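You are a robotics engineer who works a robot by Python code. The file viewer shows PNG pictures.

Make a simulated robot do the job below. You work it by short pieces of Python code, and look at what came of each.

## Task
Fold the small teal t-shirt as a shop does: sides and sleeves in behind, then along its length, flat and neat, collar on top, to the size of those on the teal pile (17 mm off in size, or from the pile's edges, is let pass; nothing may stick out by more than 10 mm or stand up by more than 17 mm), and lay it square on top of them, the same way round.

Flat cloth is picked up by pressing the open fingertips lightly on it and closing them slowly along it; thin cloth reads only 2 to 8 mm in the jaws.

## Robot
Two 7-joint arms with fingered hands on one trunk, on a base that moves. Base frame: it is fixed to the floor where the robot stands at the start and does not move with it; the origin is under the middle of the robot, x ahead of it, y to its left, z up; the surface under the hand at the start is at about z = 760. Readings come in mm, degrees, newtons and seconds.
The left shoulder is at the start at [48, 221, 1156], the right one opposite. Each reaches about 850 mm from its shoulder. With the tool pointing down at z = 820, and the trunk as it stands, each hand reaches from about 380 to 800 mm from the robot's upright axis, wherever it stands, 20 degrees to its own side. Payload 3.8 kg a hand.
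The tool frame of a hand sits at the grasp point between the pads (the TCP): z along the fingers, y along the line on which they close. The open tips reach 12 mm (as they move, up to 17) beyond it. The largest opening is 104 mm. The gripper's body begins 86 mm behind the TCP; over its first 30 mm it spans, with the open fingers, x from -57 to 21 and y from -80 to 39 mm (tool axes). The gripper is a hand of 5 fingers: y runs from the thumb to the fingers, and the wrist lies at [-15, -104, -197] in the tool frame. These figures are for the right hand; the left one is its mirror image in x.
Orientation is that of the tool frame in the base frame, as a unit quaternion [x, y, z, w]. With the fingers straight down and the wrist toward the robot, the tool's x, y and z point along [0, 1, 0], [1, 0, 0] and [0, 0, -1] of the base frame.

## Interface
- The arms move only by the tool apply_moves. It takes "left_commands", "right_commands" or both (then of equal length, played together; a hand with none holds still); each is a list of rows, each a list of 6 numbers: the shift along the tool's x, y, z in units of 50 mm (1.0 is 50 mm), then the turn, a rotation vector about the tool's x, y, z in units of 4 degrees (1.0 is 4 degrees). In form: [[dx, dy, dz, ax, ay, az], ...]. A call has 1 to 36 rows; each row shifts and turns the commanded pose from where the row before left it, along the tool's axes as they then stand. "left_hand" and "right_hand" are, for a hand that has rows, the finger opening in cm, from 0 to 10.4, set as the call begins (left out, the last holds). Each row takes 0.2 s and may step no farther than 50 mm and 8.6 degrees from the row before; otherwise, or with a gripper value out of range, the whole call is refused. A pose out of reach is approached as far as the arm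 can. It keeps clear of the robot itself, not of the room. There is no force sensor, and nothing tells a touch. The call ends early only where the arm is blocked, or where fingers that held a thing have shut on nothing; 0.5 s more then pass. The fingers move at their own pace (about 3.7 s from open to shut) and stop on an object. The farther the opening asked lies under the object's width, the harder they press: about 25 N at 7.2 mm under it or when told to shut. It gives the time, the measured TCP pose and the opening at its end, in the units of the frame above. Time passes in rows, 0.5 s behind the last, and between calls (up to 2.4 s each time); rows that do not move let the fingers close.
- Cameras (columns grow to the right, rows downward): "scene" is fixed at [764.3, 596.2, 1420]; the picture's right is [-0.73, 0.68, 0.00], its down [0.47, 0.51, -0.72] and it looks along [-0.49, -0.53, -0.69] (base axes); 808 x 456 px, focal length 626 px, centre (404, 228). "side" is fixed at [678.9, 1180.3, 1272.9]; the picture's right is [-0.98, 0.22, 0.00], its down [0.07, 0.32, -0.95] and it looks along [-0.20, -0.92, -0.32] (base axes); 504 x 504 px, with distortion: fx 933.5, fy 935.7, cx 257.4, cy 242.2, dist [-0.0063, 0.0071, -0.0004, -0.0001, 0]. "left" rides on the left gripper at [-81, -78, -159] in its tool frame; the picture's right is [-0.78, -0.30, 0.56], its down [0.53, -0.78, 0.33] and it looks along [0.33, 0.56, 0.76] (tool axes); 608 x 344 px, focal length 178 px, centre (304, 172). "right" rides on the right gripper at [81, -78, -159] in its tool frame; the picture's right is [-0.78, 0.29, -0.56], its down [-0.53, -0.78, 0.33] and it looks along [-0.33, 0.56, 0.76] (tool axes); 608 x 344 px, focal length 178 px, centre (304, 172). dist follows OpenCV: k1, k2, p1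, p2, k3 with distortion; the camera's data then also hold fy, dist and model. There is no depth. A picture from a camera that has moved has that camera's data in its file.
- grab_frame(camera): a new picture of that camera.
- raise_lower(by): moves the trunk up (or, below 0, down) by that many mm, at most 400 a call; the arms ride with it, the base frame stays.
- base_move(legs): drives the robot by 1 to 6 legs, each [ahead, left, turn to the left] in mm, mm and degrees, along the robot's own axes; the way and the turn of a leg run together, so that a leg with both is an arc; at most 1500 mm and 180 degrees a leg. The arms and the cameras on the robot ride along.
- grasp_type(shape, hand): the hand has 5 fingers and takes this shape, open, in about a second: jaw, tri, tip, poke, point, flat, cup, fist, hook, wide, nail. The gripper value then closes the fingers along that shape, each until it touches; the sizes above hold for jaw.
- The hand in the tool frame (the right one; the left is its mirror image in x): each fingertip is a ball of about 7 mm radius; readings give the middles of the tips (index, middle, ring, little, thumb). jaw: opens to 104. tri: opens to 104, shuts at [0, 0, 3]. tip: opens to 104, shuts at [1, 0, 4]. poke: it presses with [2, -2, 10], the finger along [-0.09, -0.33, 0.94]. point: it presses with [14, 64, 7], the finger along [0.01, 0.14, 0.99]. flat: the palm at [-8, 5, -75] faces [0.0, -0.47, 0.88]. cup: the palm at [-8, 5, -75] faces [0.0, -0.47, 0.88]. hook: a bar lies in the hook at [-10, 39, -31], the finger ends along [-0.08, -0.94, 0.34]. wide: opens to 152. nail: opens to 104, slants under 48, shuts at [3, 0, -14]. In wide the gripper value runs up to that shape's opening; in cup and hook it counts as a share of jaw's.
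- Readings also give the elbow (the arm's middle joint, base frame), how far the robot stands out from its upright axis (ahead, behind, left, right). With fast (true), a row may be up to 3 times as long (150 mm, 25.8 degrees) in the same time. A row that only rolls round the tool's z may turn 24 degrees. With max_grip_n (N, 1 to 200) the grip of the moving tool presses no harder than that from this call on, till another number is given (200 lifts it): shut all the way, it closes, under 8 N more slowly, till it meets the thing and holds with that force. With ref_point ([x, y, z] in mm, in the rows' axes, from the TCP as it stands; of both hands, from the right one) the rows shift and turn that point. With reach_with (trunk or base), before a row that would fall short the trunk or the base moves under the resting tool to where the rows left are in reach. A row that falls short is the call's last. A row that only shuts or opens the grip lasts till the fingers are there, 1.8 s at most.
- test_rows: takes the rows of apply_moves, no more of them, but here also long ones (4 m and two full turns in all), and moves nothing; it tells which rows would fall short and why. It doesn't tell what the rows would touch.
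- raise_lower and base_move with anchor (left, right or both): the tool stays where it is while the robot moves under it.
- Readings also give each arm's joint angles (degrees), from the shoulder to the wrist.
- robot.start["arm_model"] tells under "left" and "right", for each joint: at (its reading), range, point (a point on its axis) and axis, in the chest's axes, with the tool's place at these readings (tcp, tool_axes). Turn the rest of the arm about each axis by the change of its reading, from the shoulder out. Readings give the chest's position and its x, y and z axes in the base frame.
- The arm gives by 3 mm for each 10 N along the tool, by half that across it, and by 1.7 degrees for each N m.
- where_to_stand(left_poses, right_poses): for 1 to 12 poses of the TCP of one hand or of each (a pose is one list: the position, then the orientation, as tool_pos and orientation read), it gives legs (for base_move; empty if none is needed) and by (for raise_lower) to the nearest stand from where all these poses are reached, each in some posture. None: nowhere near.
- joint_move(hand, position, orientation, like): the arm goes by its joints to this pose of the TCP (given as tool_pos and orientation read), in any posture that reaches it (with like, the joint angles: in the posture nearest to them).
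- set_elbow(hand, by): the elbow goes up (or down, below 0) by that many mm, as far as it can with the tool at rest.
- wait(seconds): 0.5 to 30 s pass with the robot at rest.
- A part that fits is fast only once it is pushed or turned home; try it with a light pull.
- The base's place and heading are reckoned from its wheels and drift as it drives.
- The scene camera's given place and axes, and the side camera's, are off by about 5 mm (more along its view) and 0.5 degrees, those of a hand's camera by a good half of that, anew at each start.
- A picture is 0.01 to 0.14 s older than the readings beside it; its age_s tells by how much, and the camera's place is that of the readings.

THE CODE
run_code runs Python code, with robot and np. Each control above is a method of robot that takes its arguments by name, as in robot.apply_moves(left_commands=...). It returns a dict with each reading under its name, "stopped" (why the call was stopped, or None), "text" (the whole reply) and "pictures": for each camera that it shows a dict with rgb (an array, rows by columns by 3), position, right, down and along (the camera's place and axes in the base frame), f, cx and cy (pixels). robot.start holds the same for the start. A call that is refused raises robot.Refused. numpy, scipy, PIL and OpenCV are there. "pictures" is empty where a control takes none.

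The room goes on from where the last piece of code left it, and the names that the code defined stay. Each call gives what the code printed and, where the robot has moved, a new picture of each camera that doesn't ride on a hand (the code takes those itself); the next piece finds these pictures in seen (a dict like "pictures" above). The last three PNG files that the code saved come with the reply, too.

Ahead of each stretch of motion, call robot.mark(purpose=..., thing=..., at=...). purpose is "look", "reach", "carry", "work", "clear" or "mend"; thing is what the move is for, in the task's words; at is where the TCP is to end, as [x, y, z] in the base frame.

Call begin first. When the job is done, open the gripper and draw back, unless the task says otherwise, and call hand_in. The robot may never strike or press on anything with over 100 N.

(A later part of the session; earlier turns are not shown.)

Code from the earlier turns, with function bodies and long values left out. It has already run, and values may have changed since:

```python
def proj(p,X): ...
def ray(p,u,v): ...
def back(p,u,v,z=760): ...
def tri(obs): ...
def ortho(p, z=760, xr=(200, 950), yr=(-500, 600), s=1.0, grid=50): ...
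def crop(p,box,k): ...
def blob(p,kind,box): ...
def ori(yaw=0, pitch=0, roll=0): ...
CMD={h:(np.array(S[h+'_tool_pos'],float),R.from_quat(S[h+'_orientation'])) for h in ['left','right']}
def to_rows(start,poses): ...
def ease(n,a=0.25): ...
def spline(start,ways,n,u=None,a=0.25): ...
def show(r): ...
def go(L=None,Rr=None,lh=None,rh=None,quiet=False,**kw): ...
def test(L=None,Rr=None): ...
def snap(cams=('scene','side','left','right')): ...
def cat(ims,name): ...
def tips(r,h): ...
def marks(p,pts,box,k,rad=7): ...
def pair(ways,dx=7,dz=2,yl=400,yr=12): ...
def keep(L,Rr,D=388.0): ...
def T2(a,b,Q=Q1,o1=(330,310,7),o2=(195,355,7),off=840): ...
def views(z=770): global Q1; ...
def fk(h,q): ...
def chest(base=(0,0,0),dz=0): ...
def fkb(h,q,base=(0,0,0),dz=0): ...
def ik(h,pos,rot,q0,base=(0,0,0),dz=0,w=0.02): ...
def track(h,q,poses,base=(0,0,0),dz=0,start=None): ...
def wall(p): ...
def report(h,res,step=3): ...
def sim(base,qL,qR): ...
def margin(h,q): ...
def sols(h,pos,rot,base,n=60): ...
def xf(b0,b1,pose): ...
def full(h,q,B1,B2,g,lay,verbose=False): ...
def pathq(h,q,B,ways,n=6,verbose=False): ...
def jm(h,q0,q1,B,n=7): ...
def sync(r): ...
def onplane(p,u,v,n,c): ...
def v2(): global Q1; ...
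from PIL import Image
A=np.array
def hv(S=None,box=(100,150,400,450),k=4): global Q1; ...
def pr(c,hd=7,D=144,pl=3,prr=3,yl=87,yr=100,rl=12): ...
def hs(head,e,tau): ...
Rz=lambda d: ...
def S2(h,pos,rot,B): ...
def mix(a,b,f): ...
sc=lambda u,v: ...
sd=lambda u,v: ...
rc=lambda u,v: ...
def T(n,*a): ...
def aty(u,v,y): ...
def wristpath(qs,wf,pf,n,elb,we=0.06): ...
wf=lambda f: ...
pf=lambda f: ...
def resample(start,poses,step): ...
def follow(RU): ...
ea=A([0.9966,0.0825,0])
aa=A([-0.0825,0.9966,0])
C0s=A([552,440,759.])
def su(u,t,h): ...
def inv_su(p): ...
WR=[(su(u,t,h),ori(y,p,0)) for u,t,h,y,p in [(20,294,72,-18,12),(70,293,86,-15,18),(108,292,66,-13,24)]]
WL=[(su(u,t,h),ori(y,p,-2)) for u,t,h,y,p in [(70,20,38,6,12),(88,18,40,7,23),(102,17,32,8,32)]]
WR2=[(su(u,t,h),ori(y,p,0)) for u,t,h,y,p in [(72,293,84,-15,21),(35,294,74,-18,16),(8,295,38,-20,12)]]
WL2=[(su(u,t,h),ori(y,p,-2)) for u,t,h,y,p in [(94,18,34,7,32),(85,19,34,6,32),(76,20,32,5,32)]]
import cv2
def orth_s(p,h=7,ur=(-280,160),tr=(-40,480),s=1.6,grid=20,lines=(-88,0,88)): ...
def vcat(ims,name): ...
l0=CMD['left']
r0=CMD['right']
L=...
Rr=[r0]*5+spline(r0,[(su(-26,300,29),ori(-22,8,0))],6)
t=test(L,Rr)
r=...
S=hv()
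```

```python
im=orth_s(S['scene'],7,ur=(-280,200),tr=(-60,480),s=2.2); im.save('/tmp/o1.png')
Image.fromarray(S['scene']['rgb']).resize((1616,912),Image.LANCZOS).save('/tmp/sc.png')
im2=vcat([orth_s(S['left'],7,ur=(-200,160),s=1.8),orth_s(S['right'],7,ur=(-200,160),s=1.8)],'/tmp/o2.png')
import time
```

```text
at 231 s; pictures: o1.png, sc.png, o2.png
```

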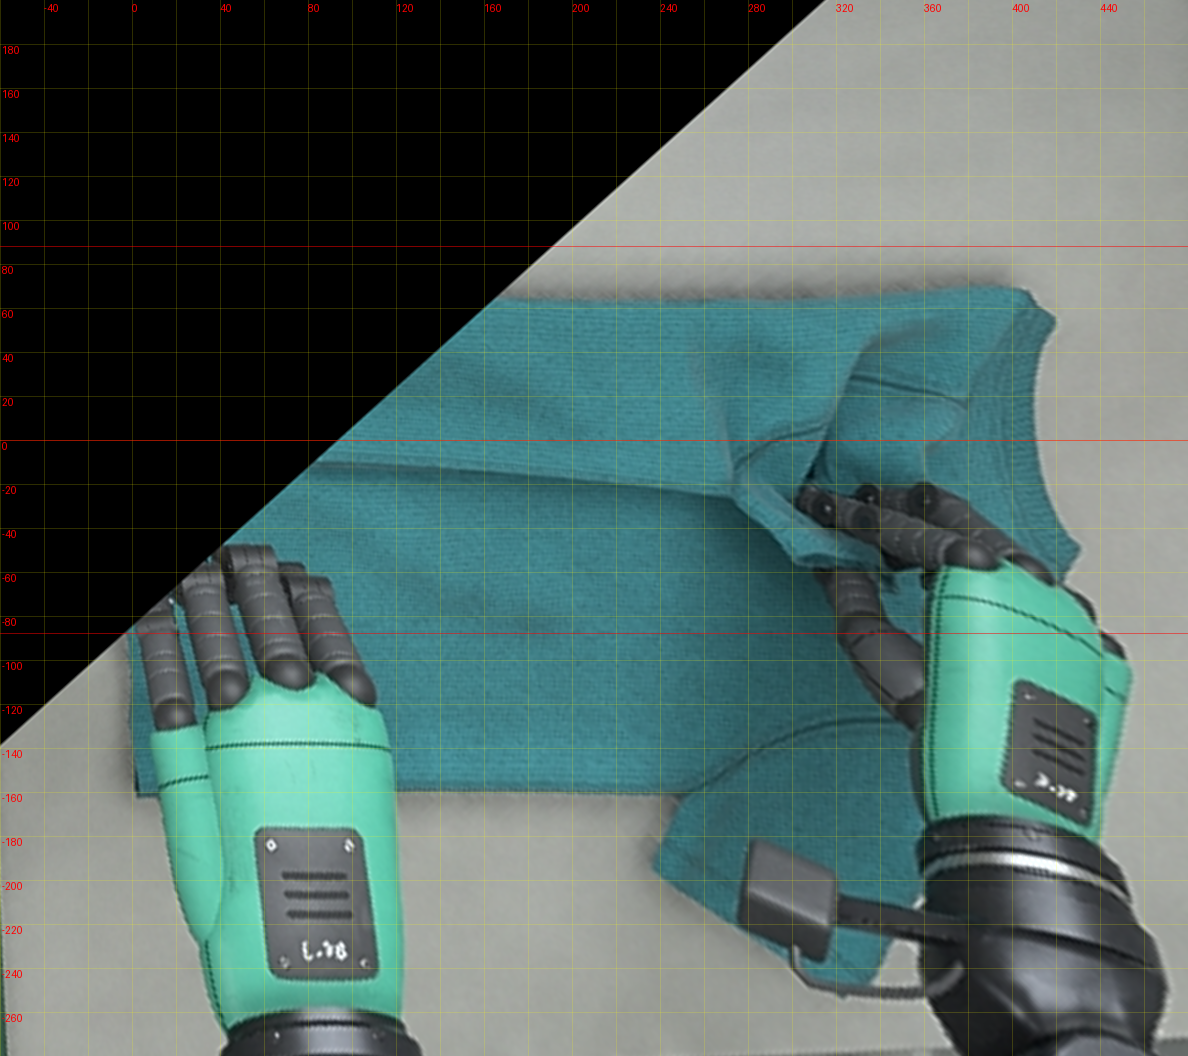

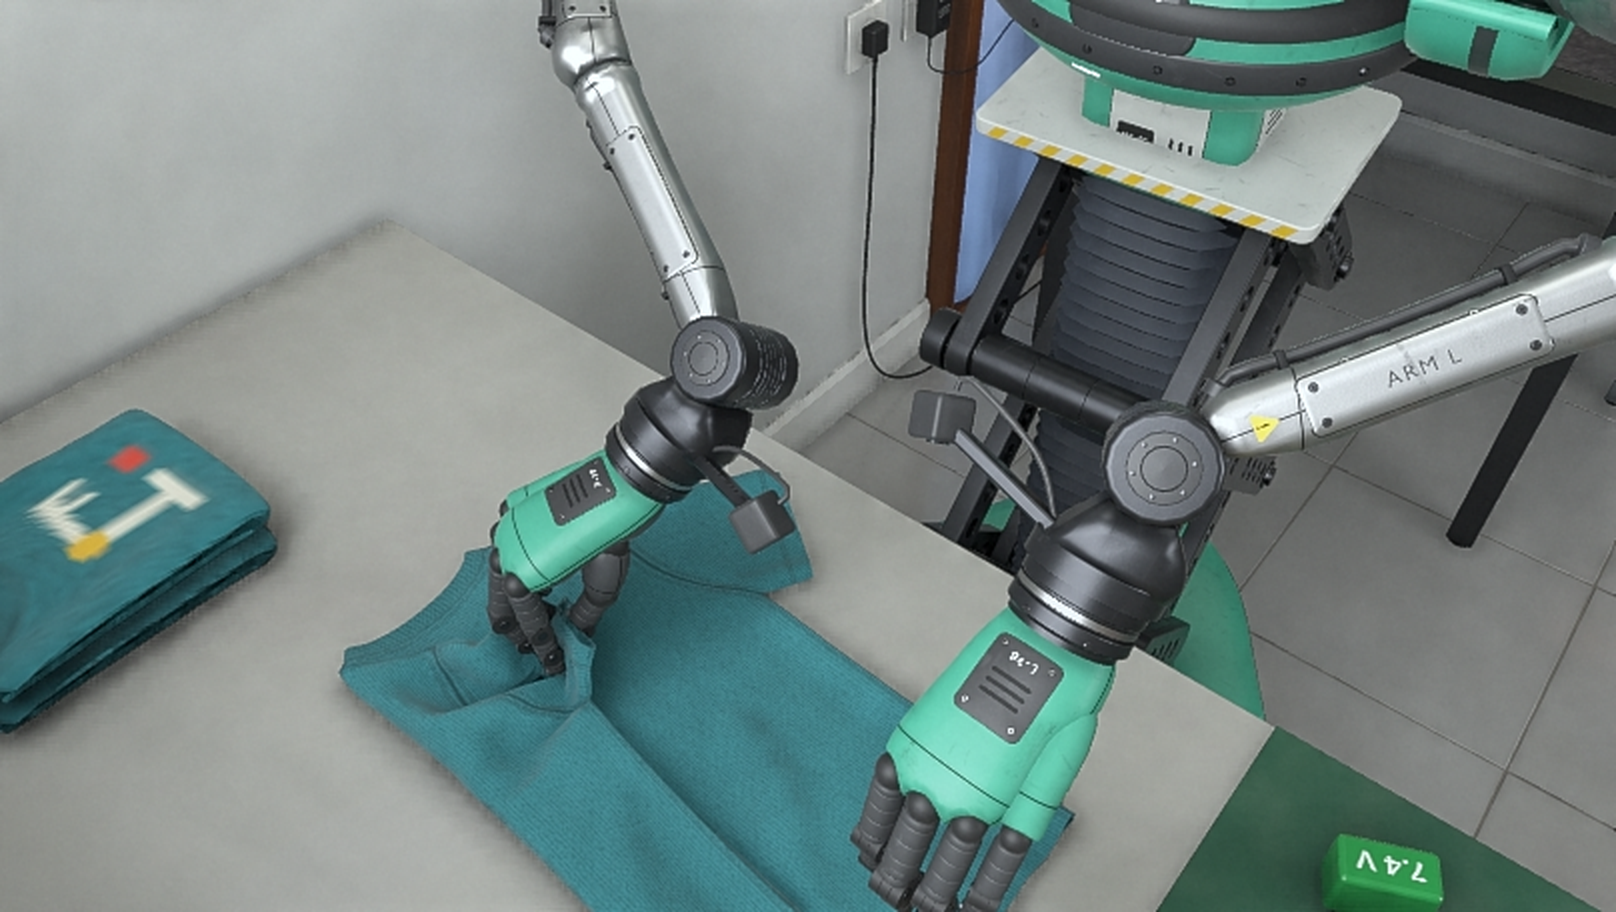

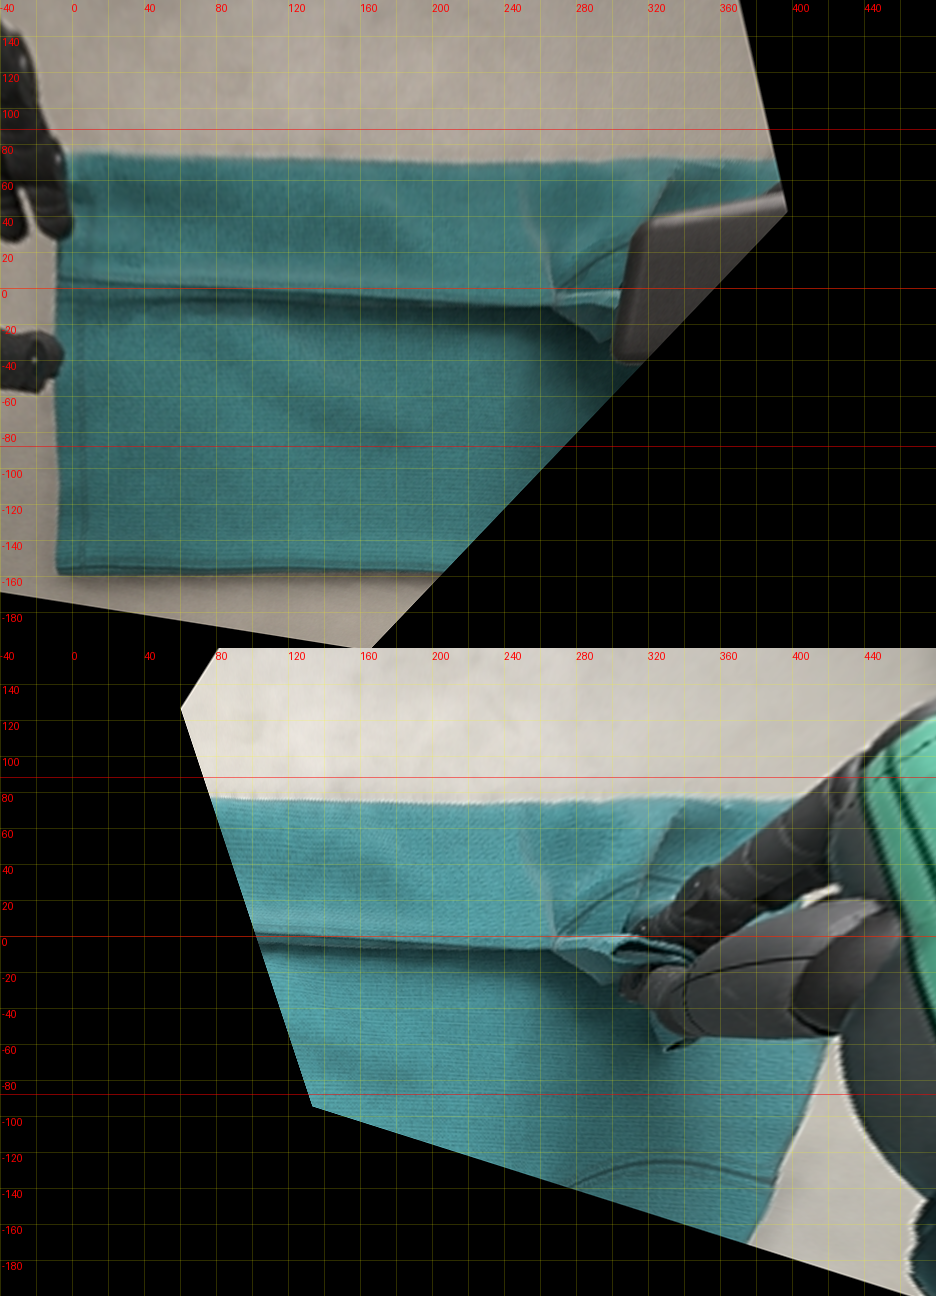

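```python
w=[(su(10,299,62),ori(-21,8,0)),(su(55,298,88),ori(-20,10,0)),(su(100,297,90),ori(-19,12,0)),(su(140,297,66),ori(-18,14,0))]
Rr=spline(CMD['right'],w,13)
t=test(None,Rr)
print([k for k in r.keys()])
```

```text
every row is in reach
right fingertips at the last pose, as now bent (base frame): [[723.0, 162.0, 823.0], [718.0, 144.0, 823.0], [705.0, 129.0, 826.0], [700.0, 116.0, 839.0], [712.0, 154.0, 824.0]]
['stopped', 'text', 't', 'left_tool_pos', 'left_orientation', 'left_gripper_width', 'left_shape', 'left_fingertips', 'left_joint angles', 'left_elbow', 'right_tool_pos', 'right_orientation', 'right_gripper_width', 'right_shape', 'right_fingertips', 'right_joint angles', 'right_elbow', "left joints allow a turn about the tool's z of", "right joints allow a turn about the tool's z of", 'trunk travel left (down, up)', 'robot x, y, heading', 'stands out', 'chest position', 'chest axes', 'pictures']
at 231 s; pictures: scene, side
```

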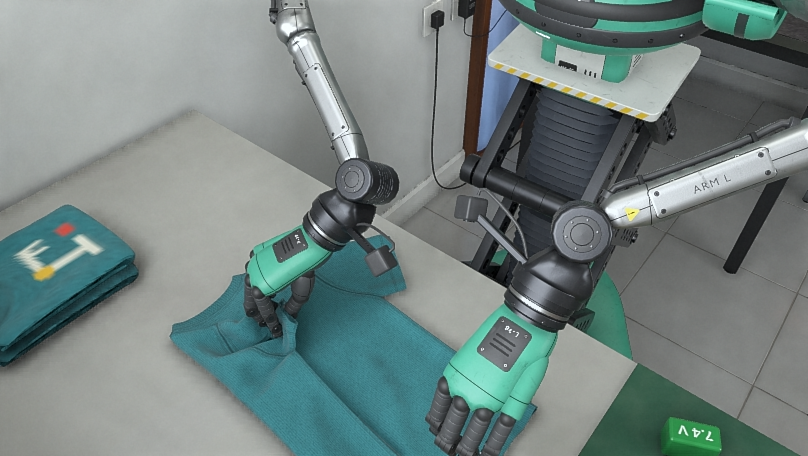

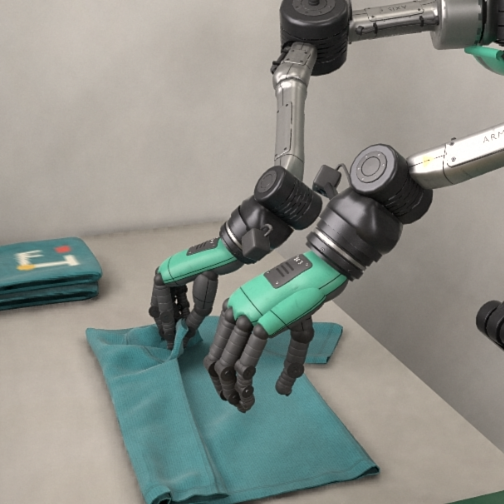

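```python
robot.mark(purpose='mend',thing='far side fold of the teal t-shirt',at=su(140,297,66).tolist())
r=go(None,Rr)
S=hv(box=(20,220,400,504),k=3)
im=orth_s(S['scene'],7,ur=(-280,200),tr=(-60,480),s=2.0); im.save('/tmp/o1.png')
```

```text
left [510.6 414.3 860.3] err [-1.3 -1.3  1.3] rot [ 0.  -0.1  0.1] w 32.8 j [110.1, 41.4, -123.8, 95.4, 55.7, -40.1, 72.2] elb [145.0, 589.7, 1191.0]
right [714.7 156.1 826.6] err [-1.3  0.5  1.6] rot [ 0.1 -0.  -0.3] w 0.0 j [86.7, -1.5, -111.4, 24.7, -129.4, 50.9, -97.4] elb [298.1, 26.9, 1091.0]
t 234.4 stopped None chest [-53.0, 152.4, 1160.8] base [-59.4, 151.3, 10.3]
at 235 s; pictures: scene, side, hands2.png, side2.png, o1.png
```

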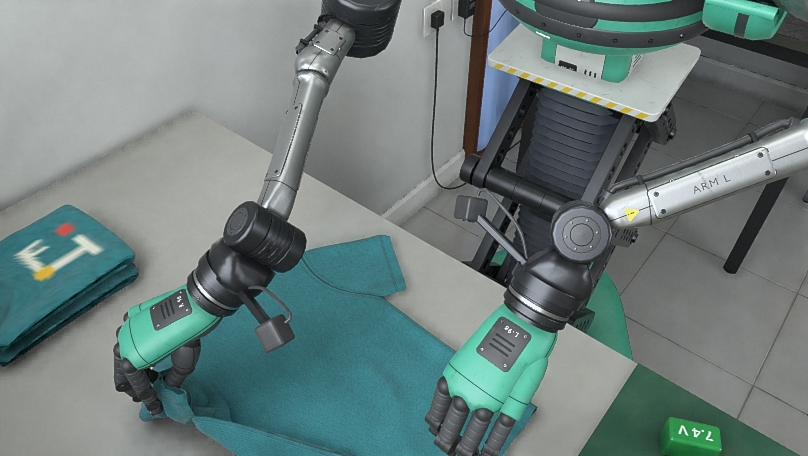

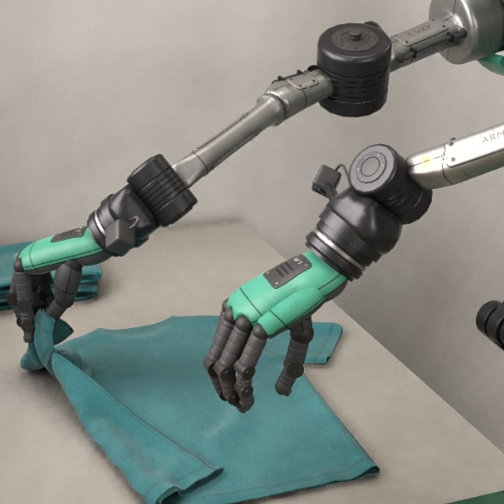

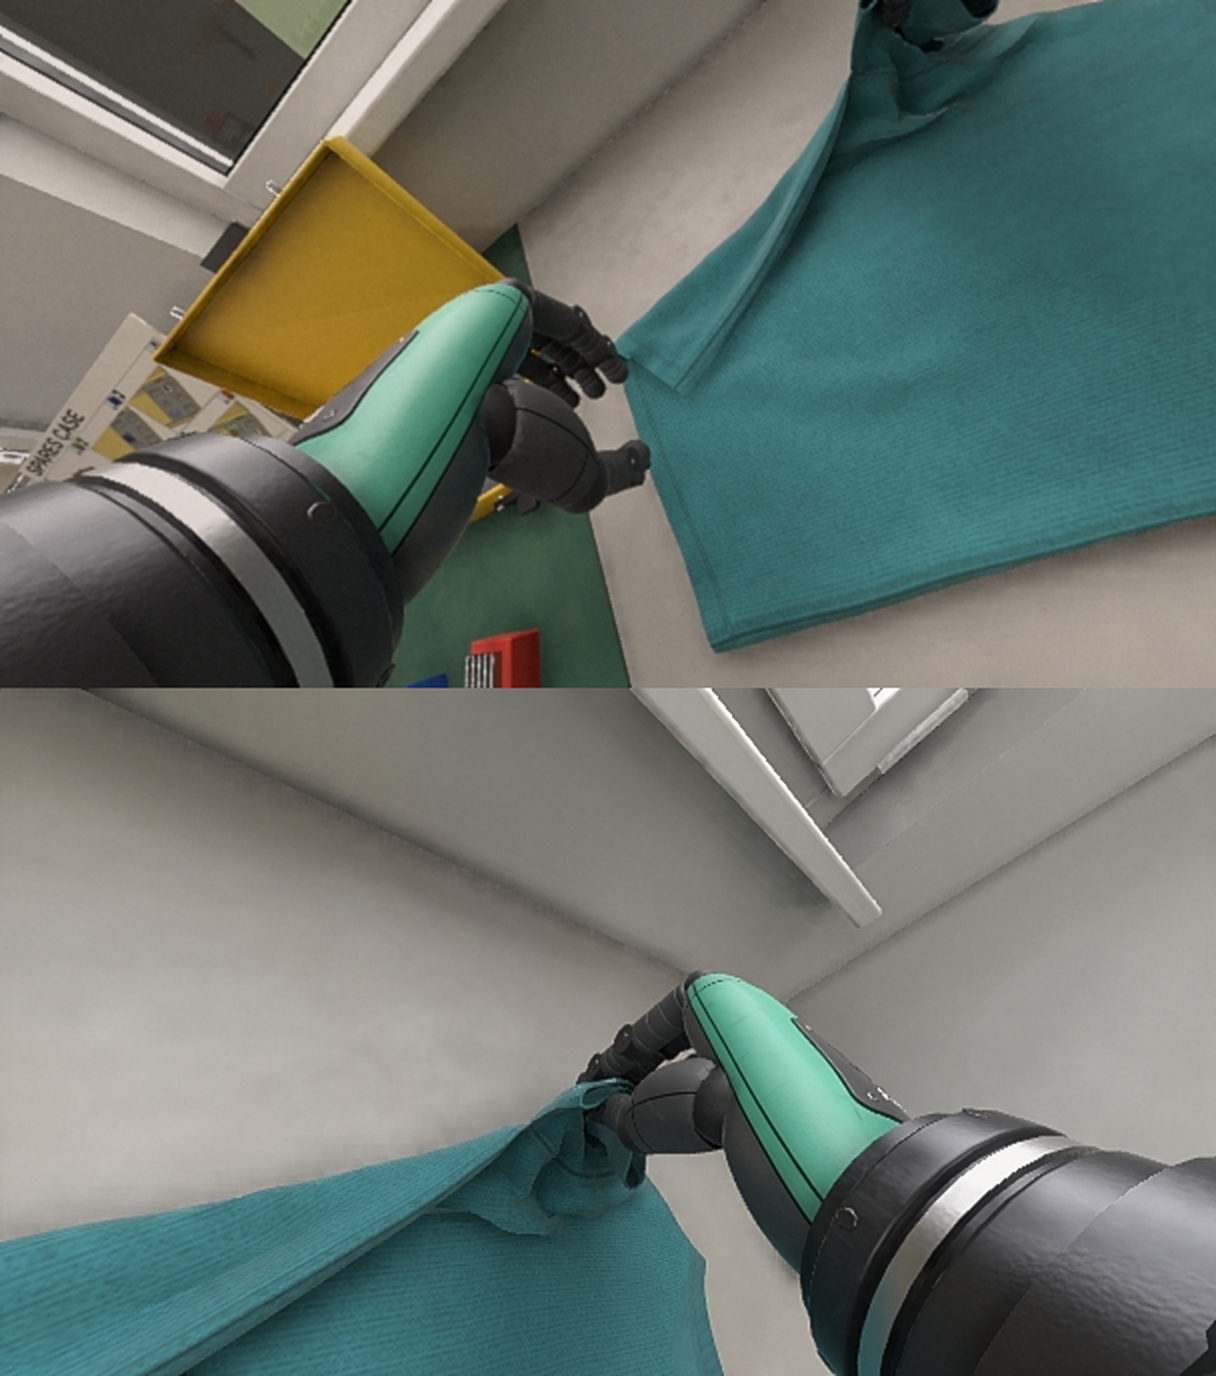

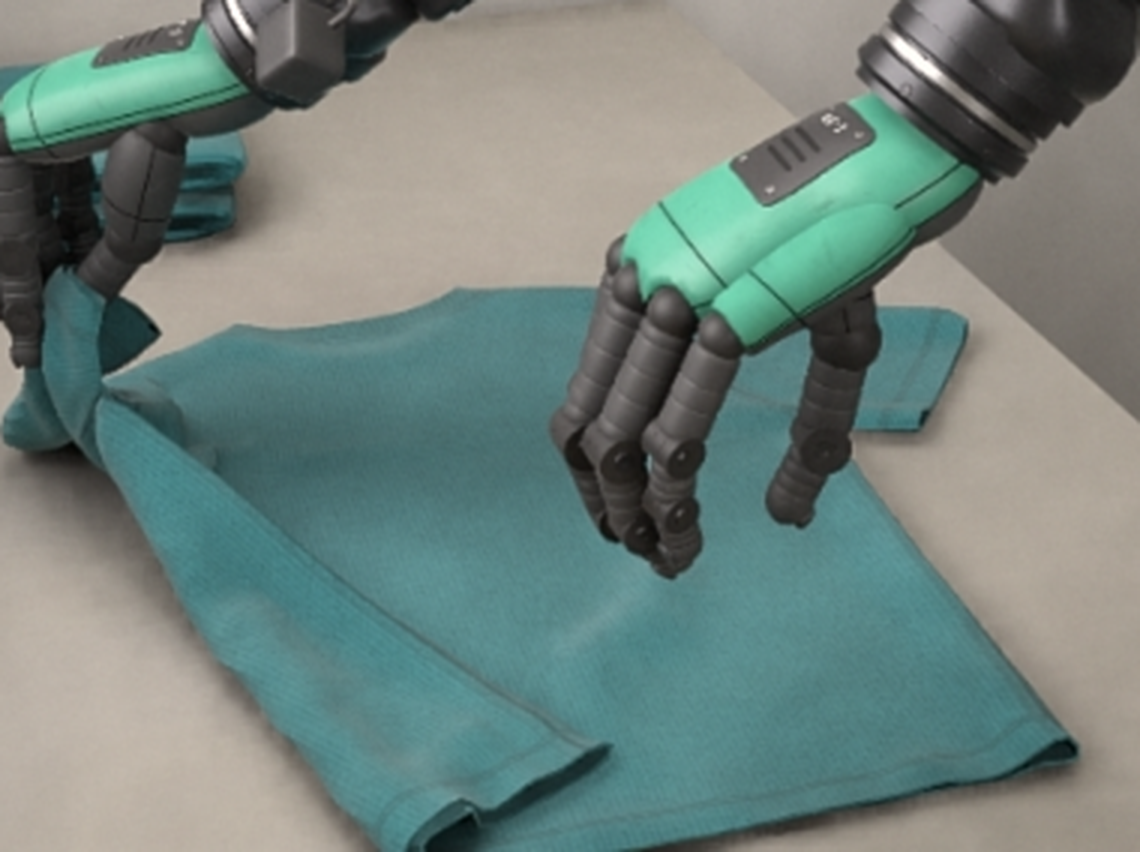

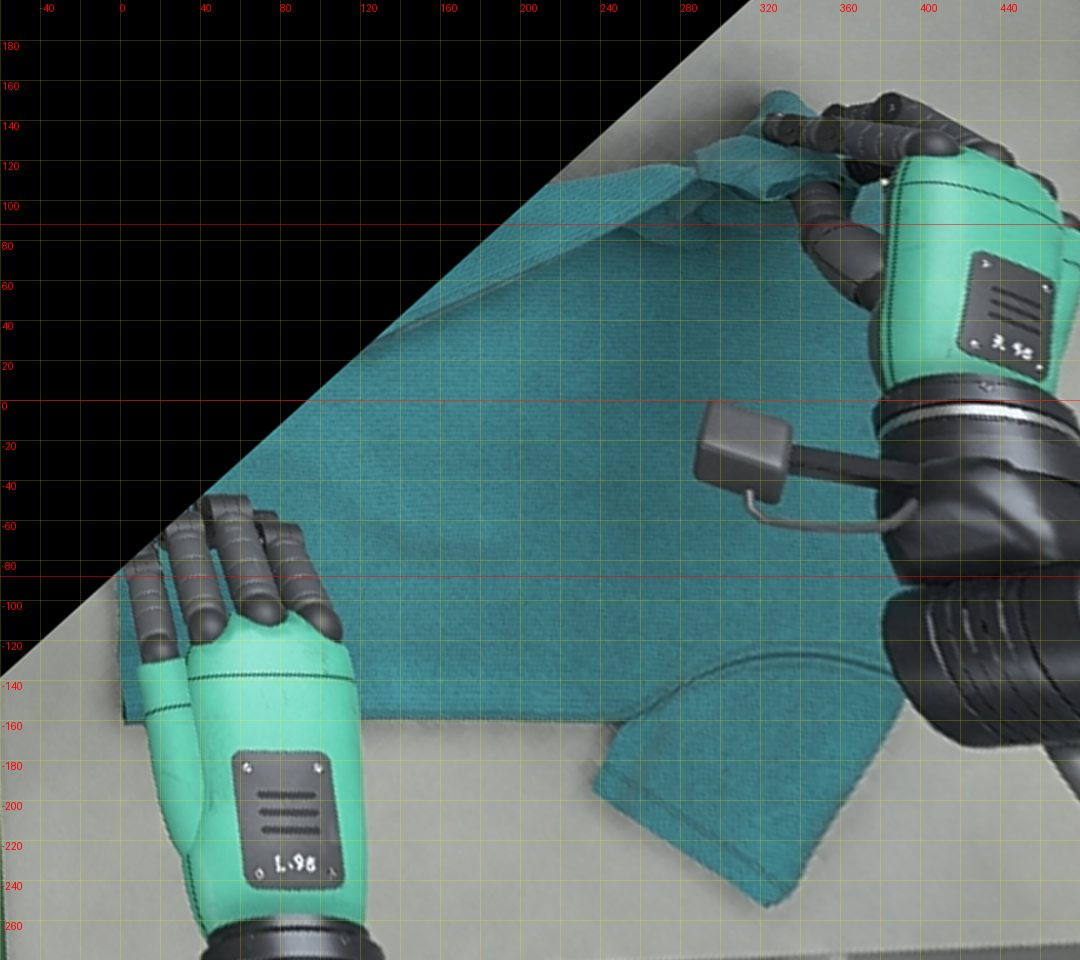

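```python
w=[(su(103,296,84),ori(-19,12,0)),(su(62,295,80),ori(-20,10,0)),(su(32,294,58),ori(-21,8,0)),(su(18,294,34),ori(-22,8,0))]
Rr=spline(CMD['right'],w,13)
t=test(None,Rr)
if 'every row is in reach' in t['text']:
    robot.mark(purpose='work',thing='far side and sleeve of the teal t-shirt',at=w[-1][0].tolist())
    r=go(None,Rr)
    S=hv(box=(20,220,400,504),k=3)
    vcat([orth_s(S['scene'],7,ur=(-120,160),s=1.9),orth_s(S['left'],7,ur=(-80,140),s=1.9),orth_s(S['right'],7,ur=(-80,140),s=1.9)],'/tmp/o2.png')
```

```text
every row is in reach
right fingertips at the last pose, as now bent (base frame): [[601.0, 154.0, 790.0], [595.0, 137.0, 790.0], [581.0, 123.0, 794.0], [577.0, 110.0, 806.0], [590.0, 148.0, 792.0]]
left [510.6 414.2 860.4] err [-1.3 -1.4  1.4] rot [ 0.  -0.1  0.1] w 32.8 j [110.1, 41.4, -123.8, 95.4, 55.7, -40.0, 72.2] elb [145.0, 589.7, 1191.0]
right [593.3 149.3 794.3] err [-0.9  0.8  1.3] rot [0.  0.2 0.1] w 0.0 j [92.9, 17.8, -115.0, 72.7, -135.1, 69.7, -72.5] elb [315.9, -71.0, 1120.2]
t 237.4 stopped None chest [-53.0, 152.2, 1160.8] base [-59.4, 151.3, 10.3]
at 238 s; pictures: scene, side, hands2.png, side2.png, o2.png
```

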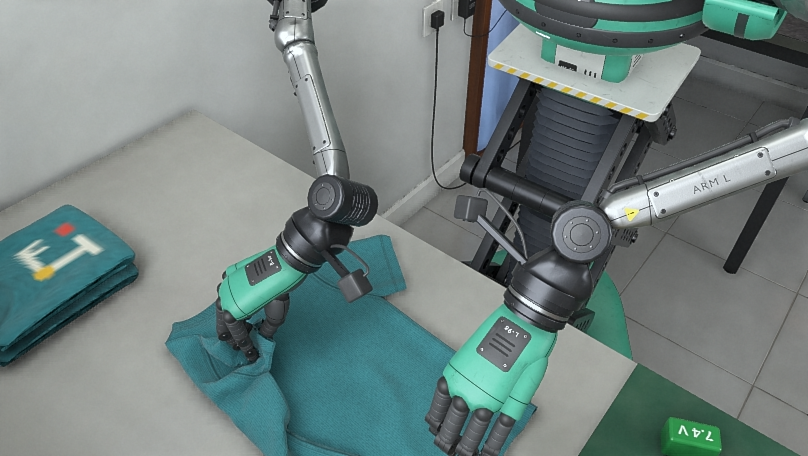

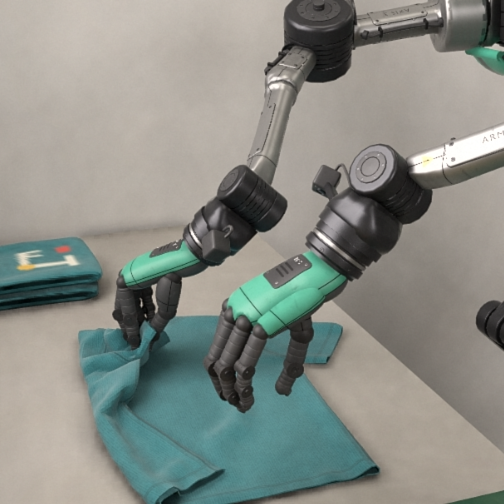

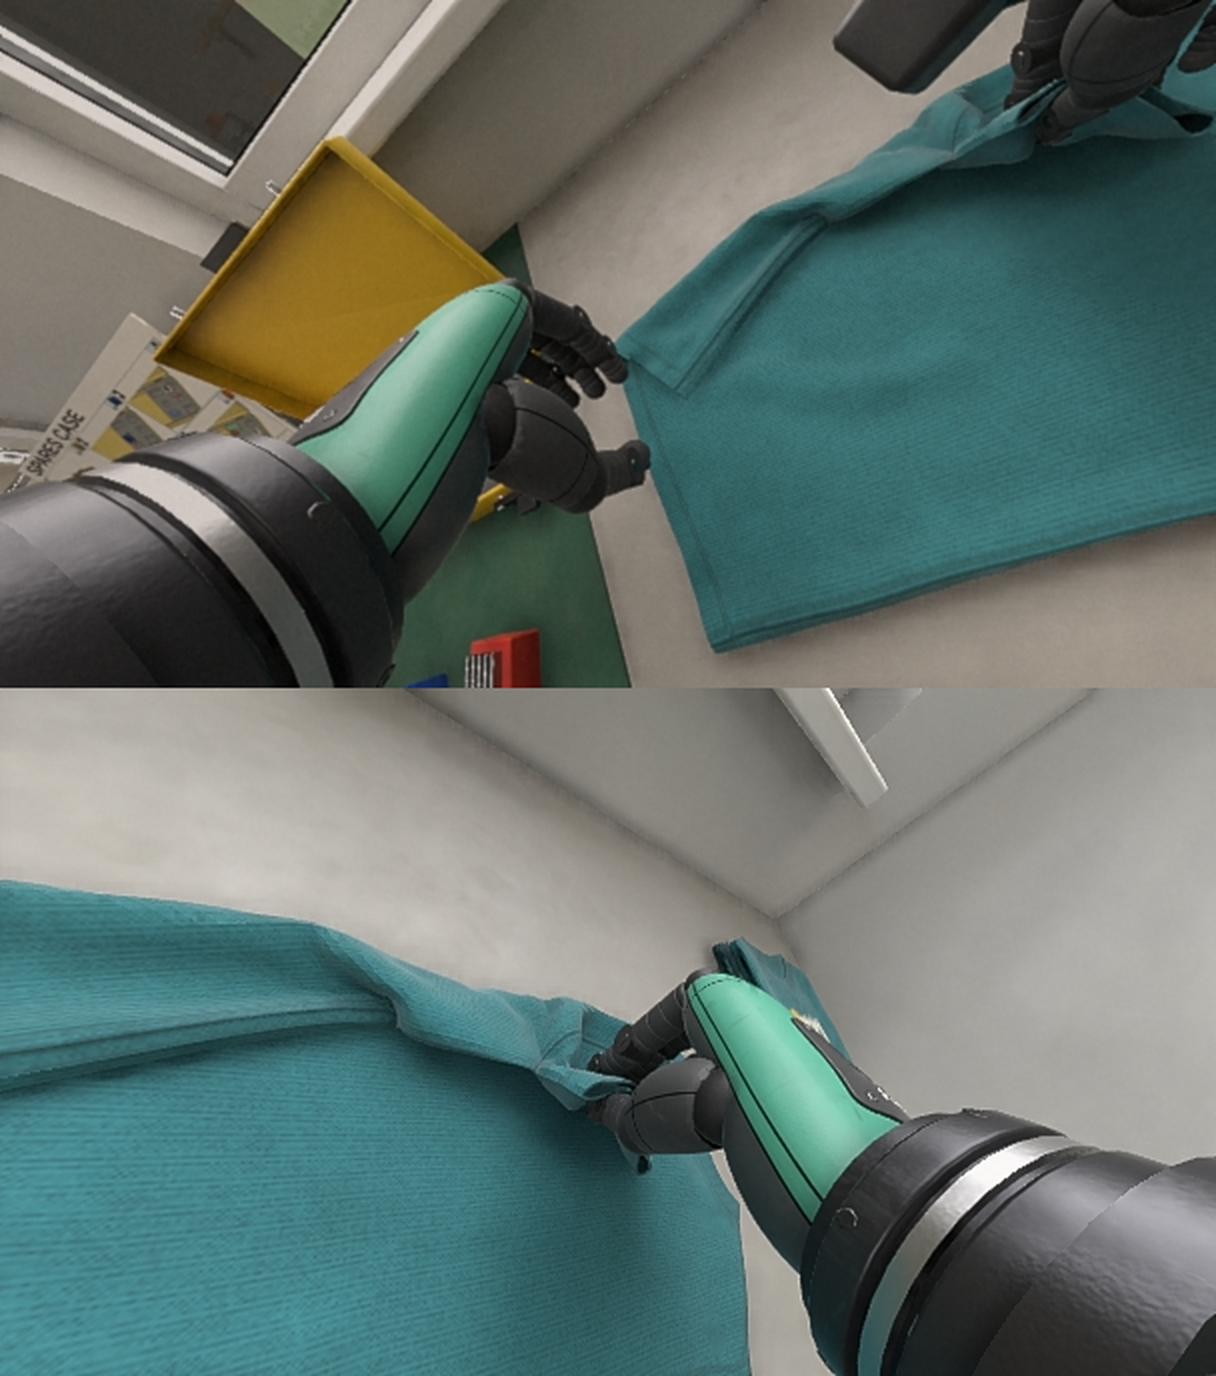

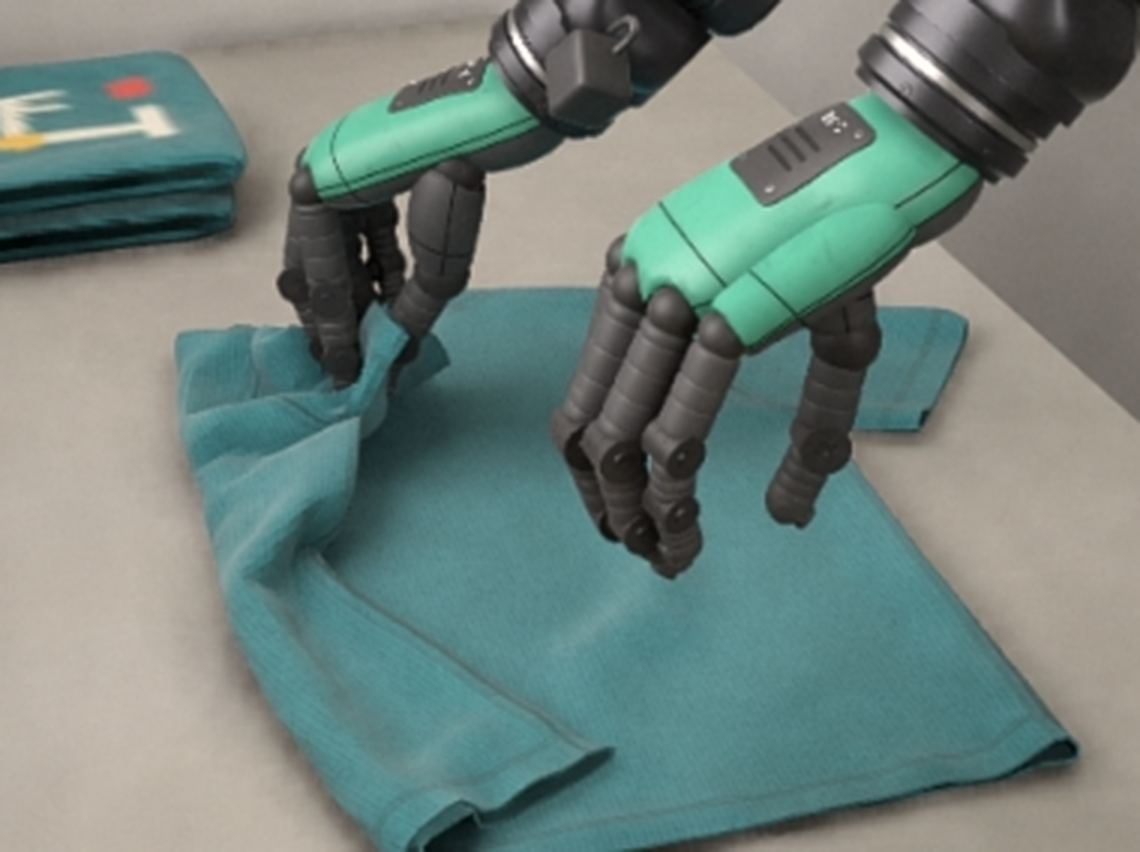

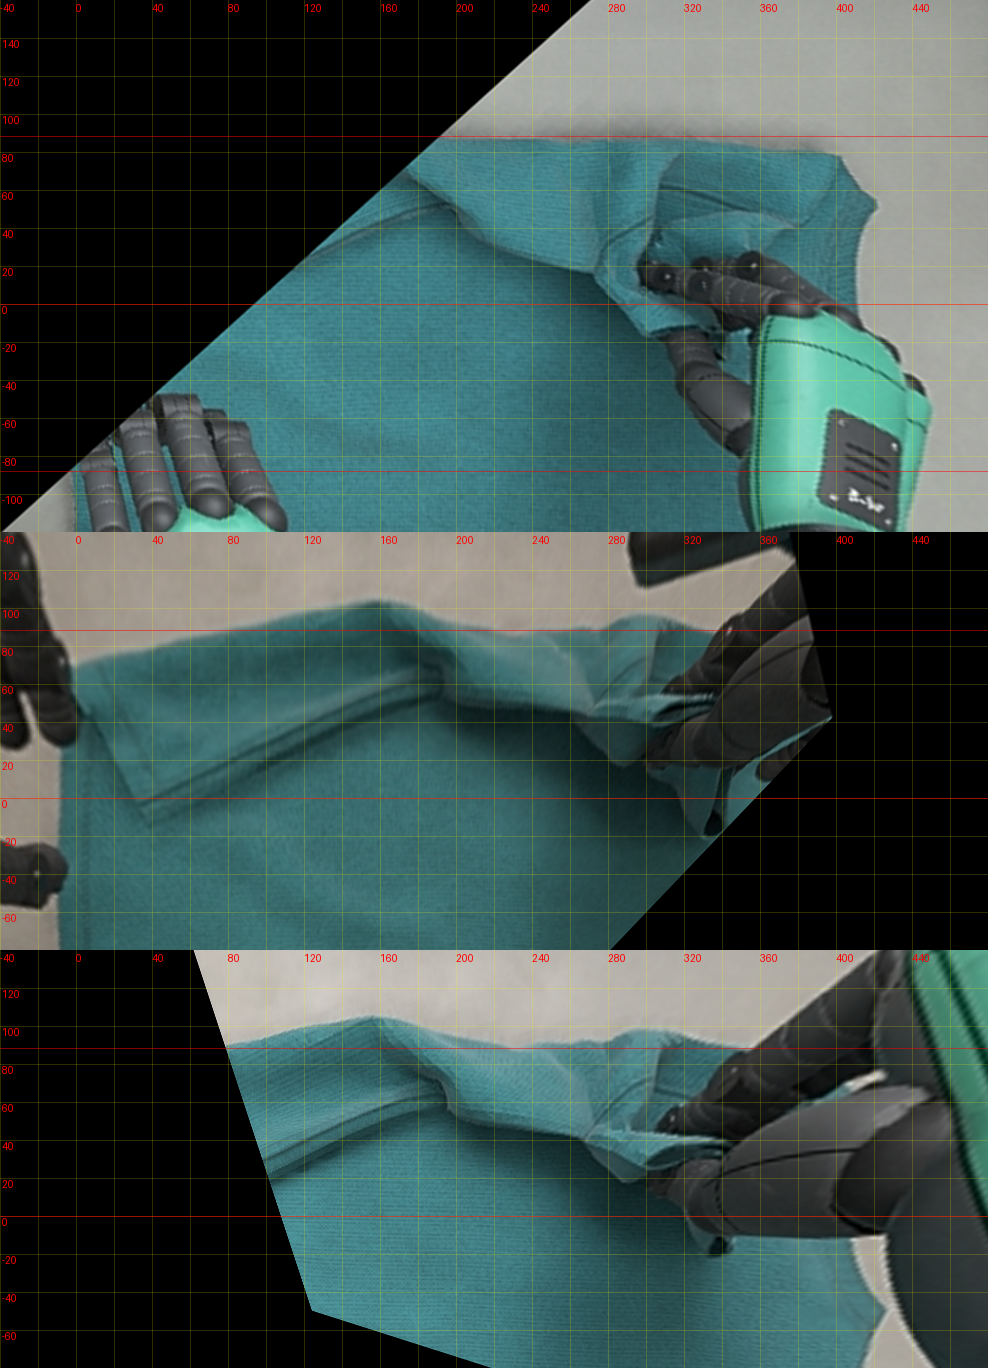

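```python
p=T('corner',(S['side'],223.7,470),(S['left'],340.5,195)); print(inv_su(p))
a=crop(S['left'],(290,80,480,240),5); b=crop(S['side'],(110,400,260,504),6)
vcat([a,b],'/tmp/c.png')
print(r['left_fingertips'],r['right_fingertips'])
print([inv_su(x) for x in tips(r,'right')])
```

```text
corner [544. 402. 770.] [[-2.9, -1.3], [0.2, 2.0]]
(np.float64(-11.4), np.float64(37.2), np.float64(11.1))
[[-6.0, 22.7, 4.8], [11.3, 23.2, 3.7], [28.1, 22.4, -0.6], [42.9, 25.1, -10.9], [0.1, -24.2, 3.2]] [[8.0, 4.7, 5.5], [-9.5, 5.7, 5.8], [-27.9, -1.1, -0.1], [-42.0, 2.3, -11.4], [-1.9, -1.4, 2.2]]
[(np.float64(25.6), np.float64(288.4), np.float64(30.5)), (np.float64(18.7), np.float64(304.5), np.float64(30.3)), (np.float64(3.7), np.float64(317.6), np.float64(35.3)), (np.float64(-1.0), np.float64(331.0), np.float64(46.9)), (np.float64(15.4), np.float64(294.3), np.float64(32.9))]
at 238 s; pictures: c.png
```

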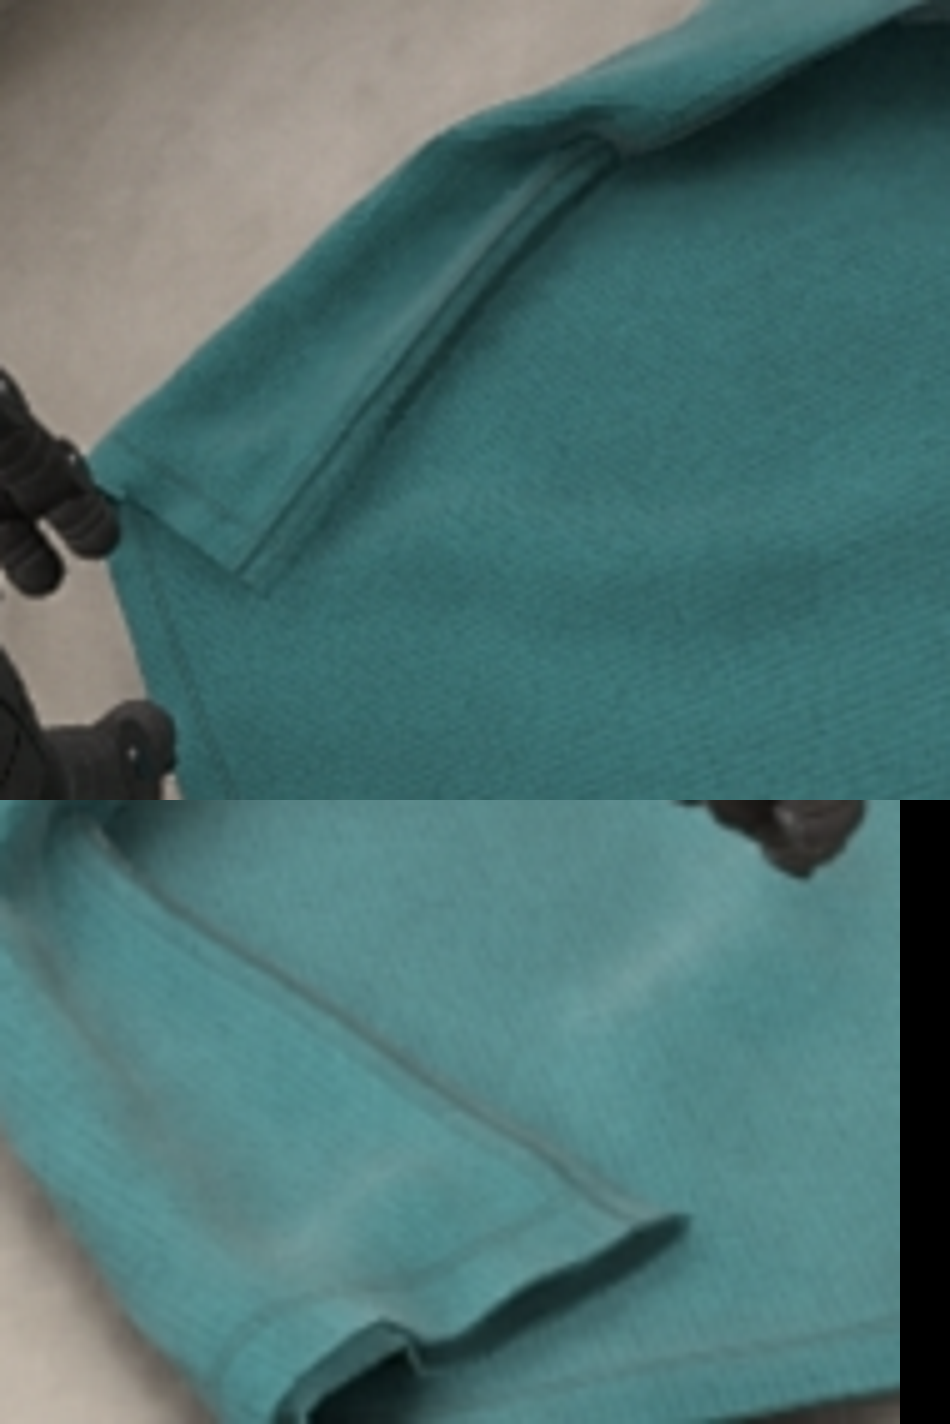

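```python
L=spline(CMD['left'],[(su(2,52,55),ori(5,0,-1)),(su(19,62,28),ori(5,0,0)),(su(20,62,15.5),ori(5,0,0))],9)
Rr=spline(CMD['right'],[(su(11,296,22),ori(-22,6,0)),(su(10,297,14),ori(-22,5,0))],9)
t=test(L,Rr)
if 'every row is in reach' in t['text']:
    robot.mark(purpose='mend',thing='far flap of the teal t-shirt',at=L[-1][0].tolist())
    r=go(L,Rr,lh=1.3)
    S=hv(box=(20,220,400,504),k=3)
    print([inv_su(x) for x in tips(r,'left')])
```

```text
every row is in reach
left fingertips at the last pose, as now bent (base frame): [[599.0, 375.0, 772.0], [598.0, 391.0, 772.0], [596.0, 408.0, 776.0], [597.0, 423.0, 788.0], [552.0, 376.0, 773.0]]
right fingertips at the last pose, as now bent (base frame): [[593.0, 151.0, 770.0], [587.0, 134.0, 770.0], [574.0, 120.0, 774.0], [570.0, 106.0, 786.0], [583.0, 144.0, 772.0]]
left [575.4 378.2 776.3] err [-1.6 -1.7  1.8] rot [ 0.2 -0.1 -0.1] w 12.0 j [96.3, 20.6, -123.0, 65.1, 65.6, -34.3, 63.3] elb [209.2, 504.9, 1134.0]
right [585.5 145.3 776.3] err [-1.   0.5  3.3] rot [ 0.1 -0.1 -0.1] w 0.0 j [91.2, 18.5, -114.7, 72.1, -133.8, 67.8, -73.0] elb [315.0, -75.1, 1112.1]
t 240.0 stopped None chest [-53.6, 152.2, 1161.1] base [-59.4, 151.3, 10.3]
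[(np.float64(30.8), np.float64(69.5), np.float64(13.5)), (np.float64(32.2), np.float64(52.4), np.float64(13.0)), (np.float64(31.9), np.float64(36.0), np.float64(16.8)), (np.float64(34.8), np.float64(21.1), np.float64(28.9)), (np.float64(4.5), np.float64(64.3), np.float64(14.5))]
at 240 s; pictures: scene, side, hands2.png, side2.png
```

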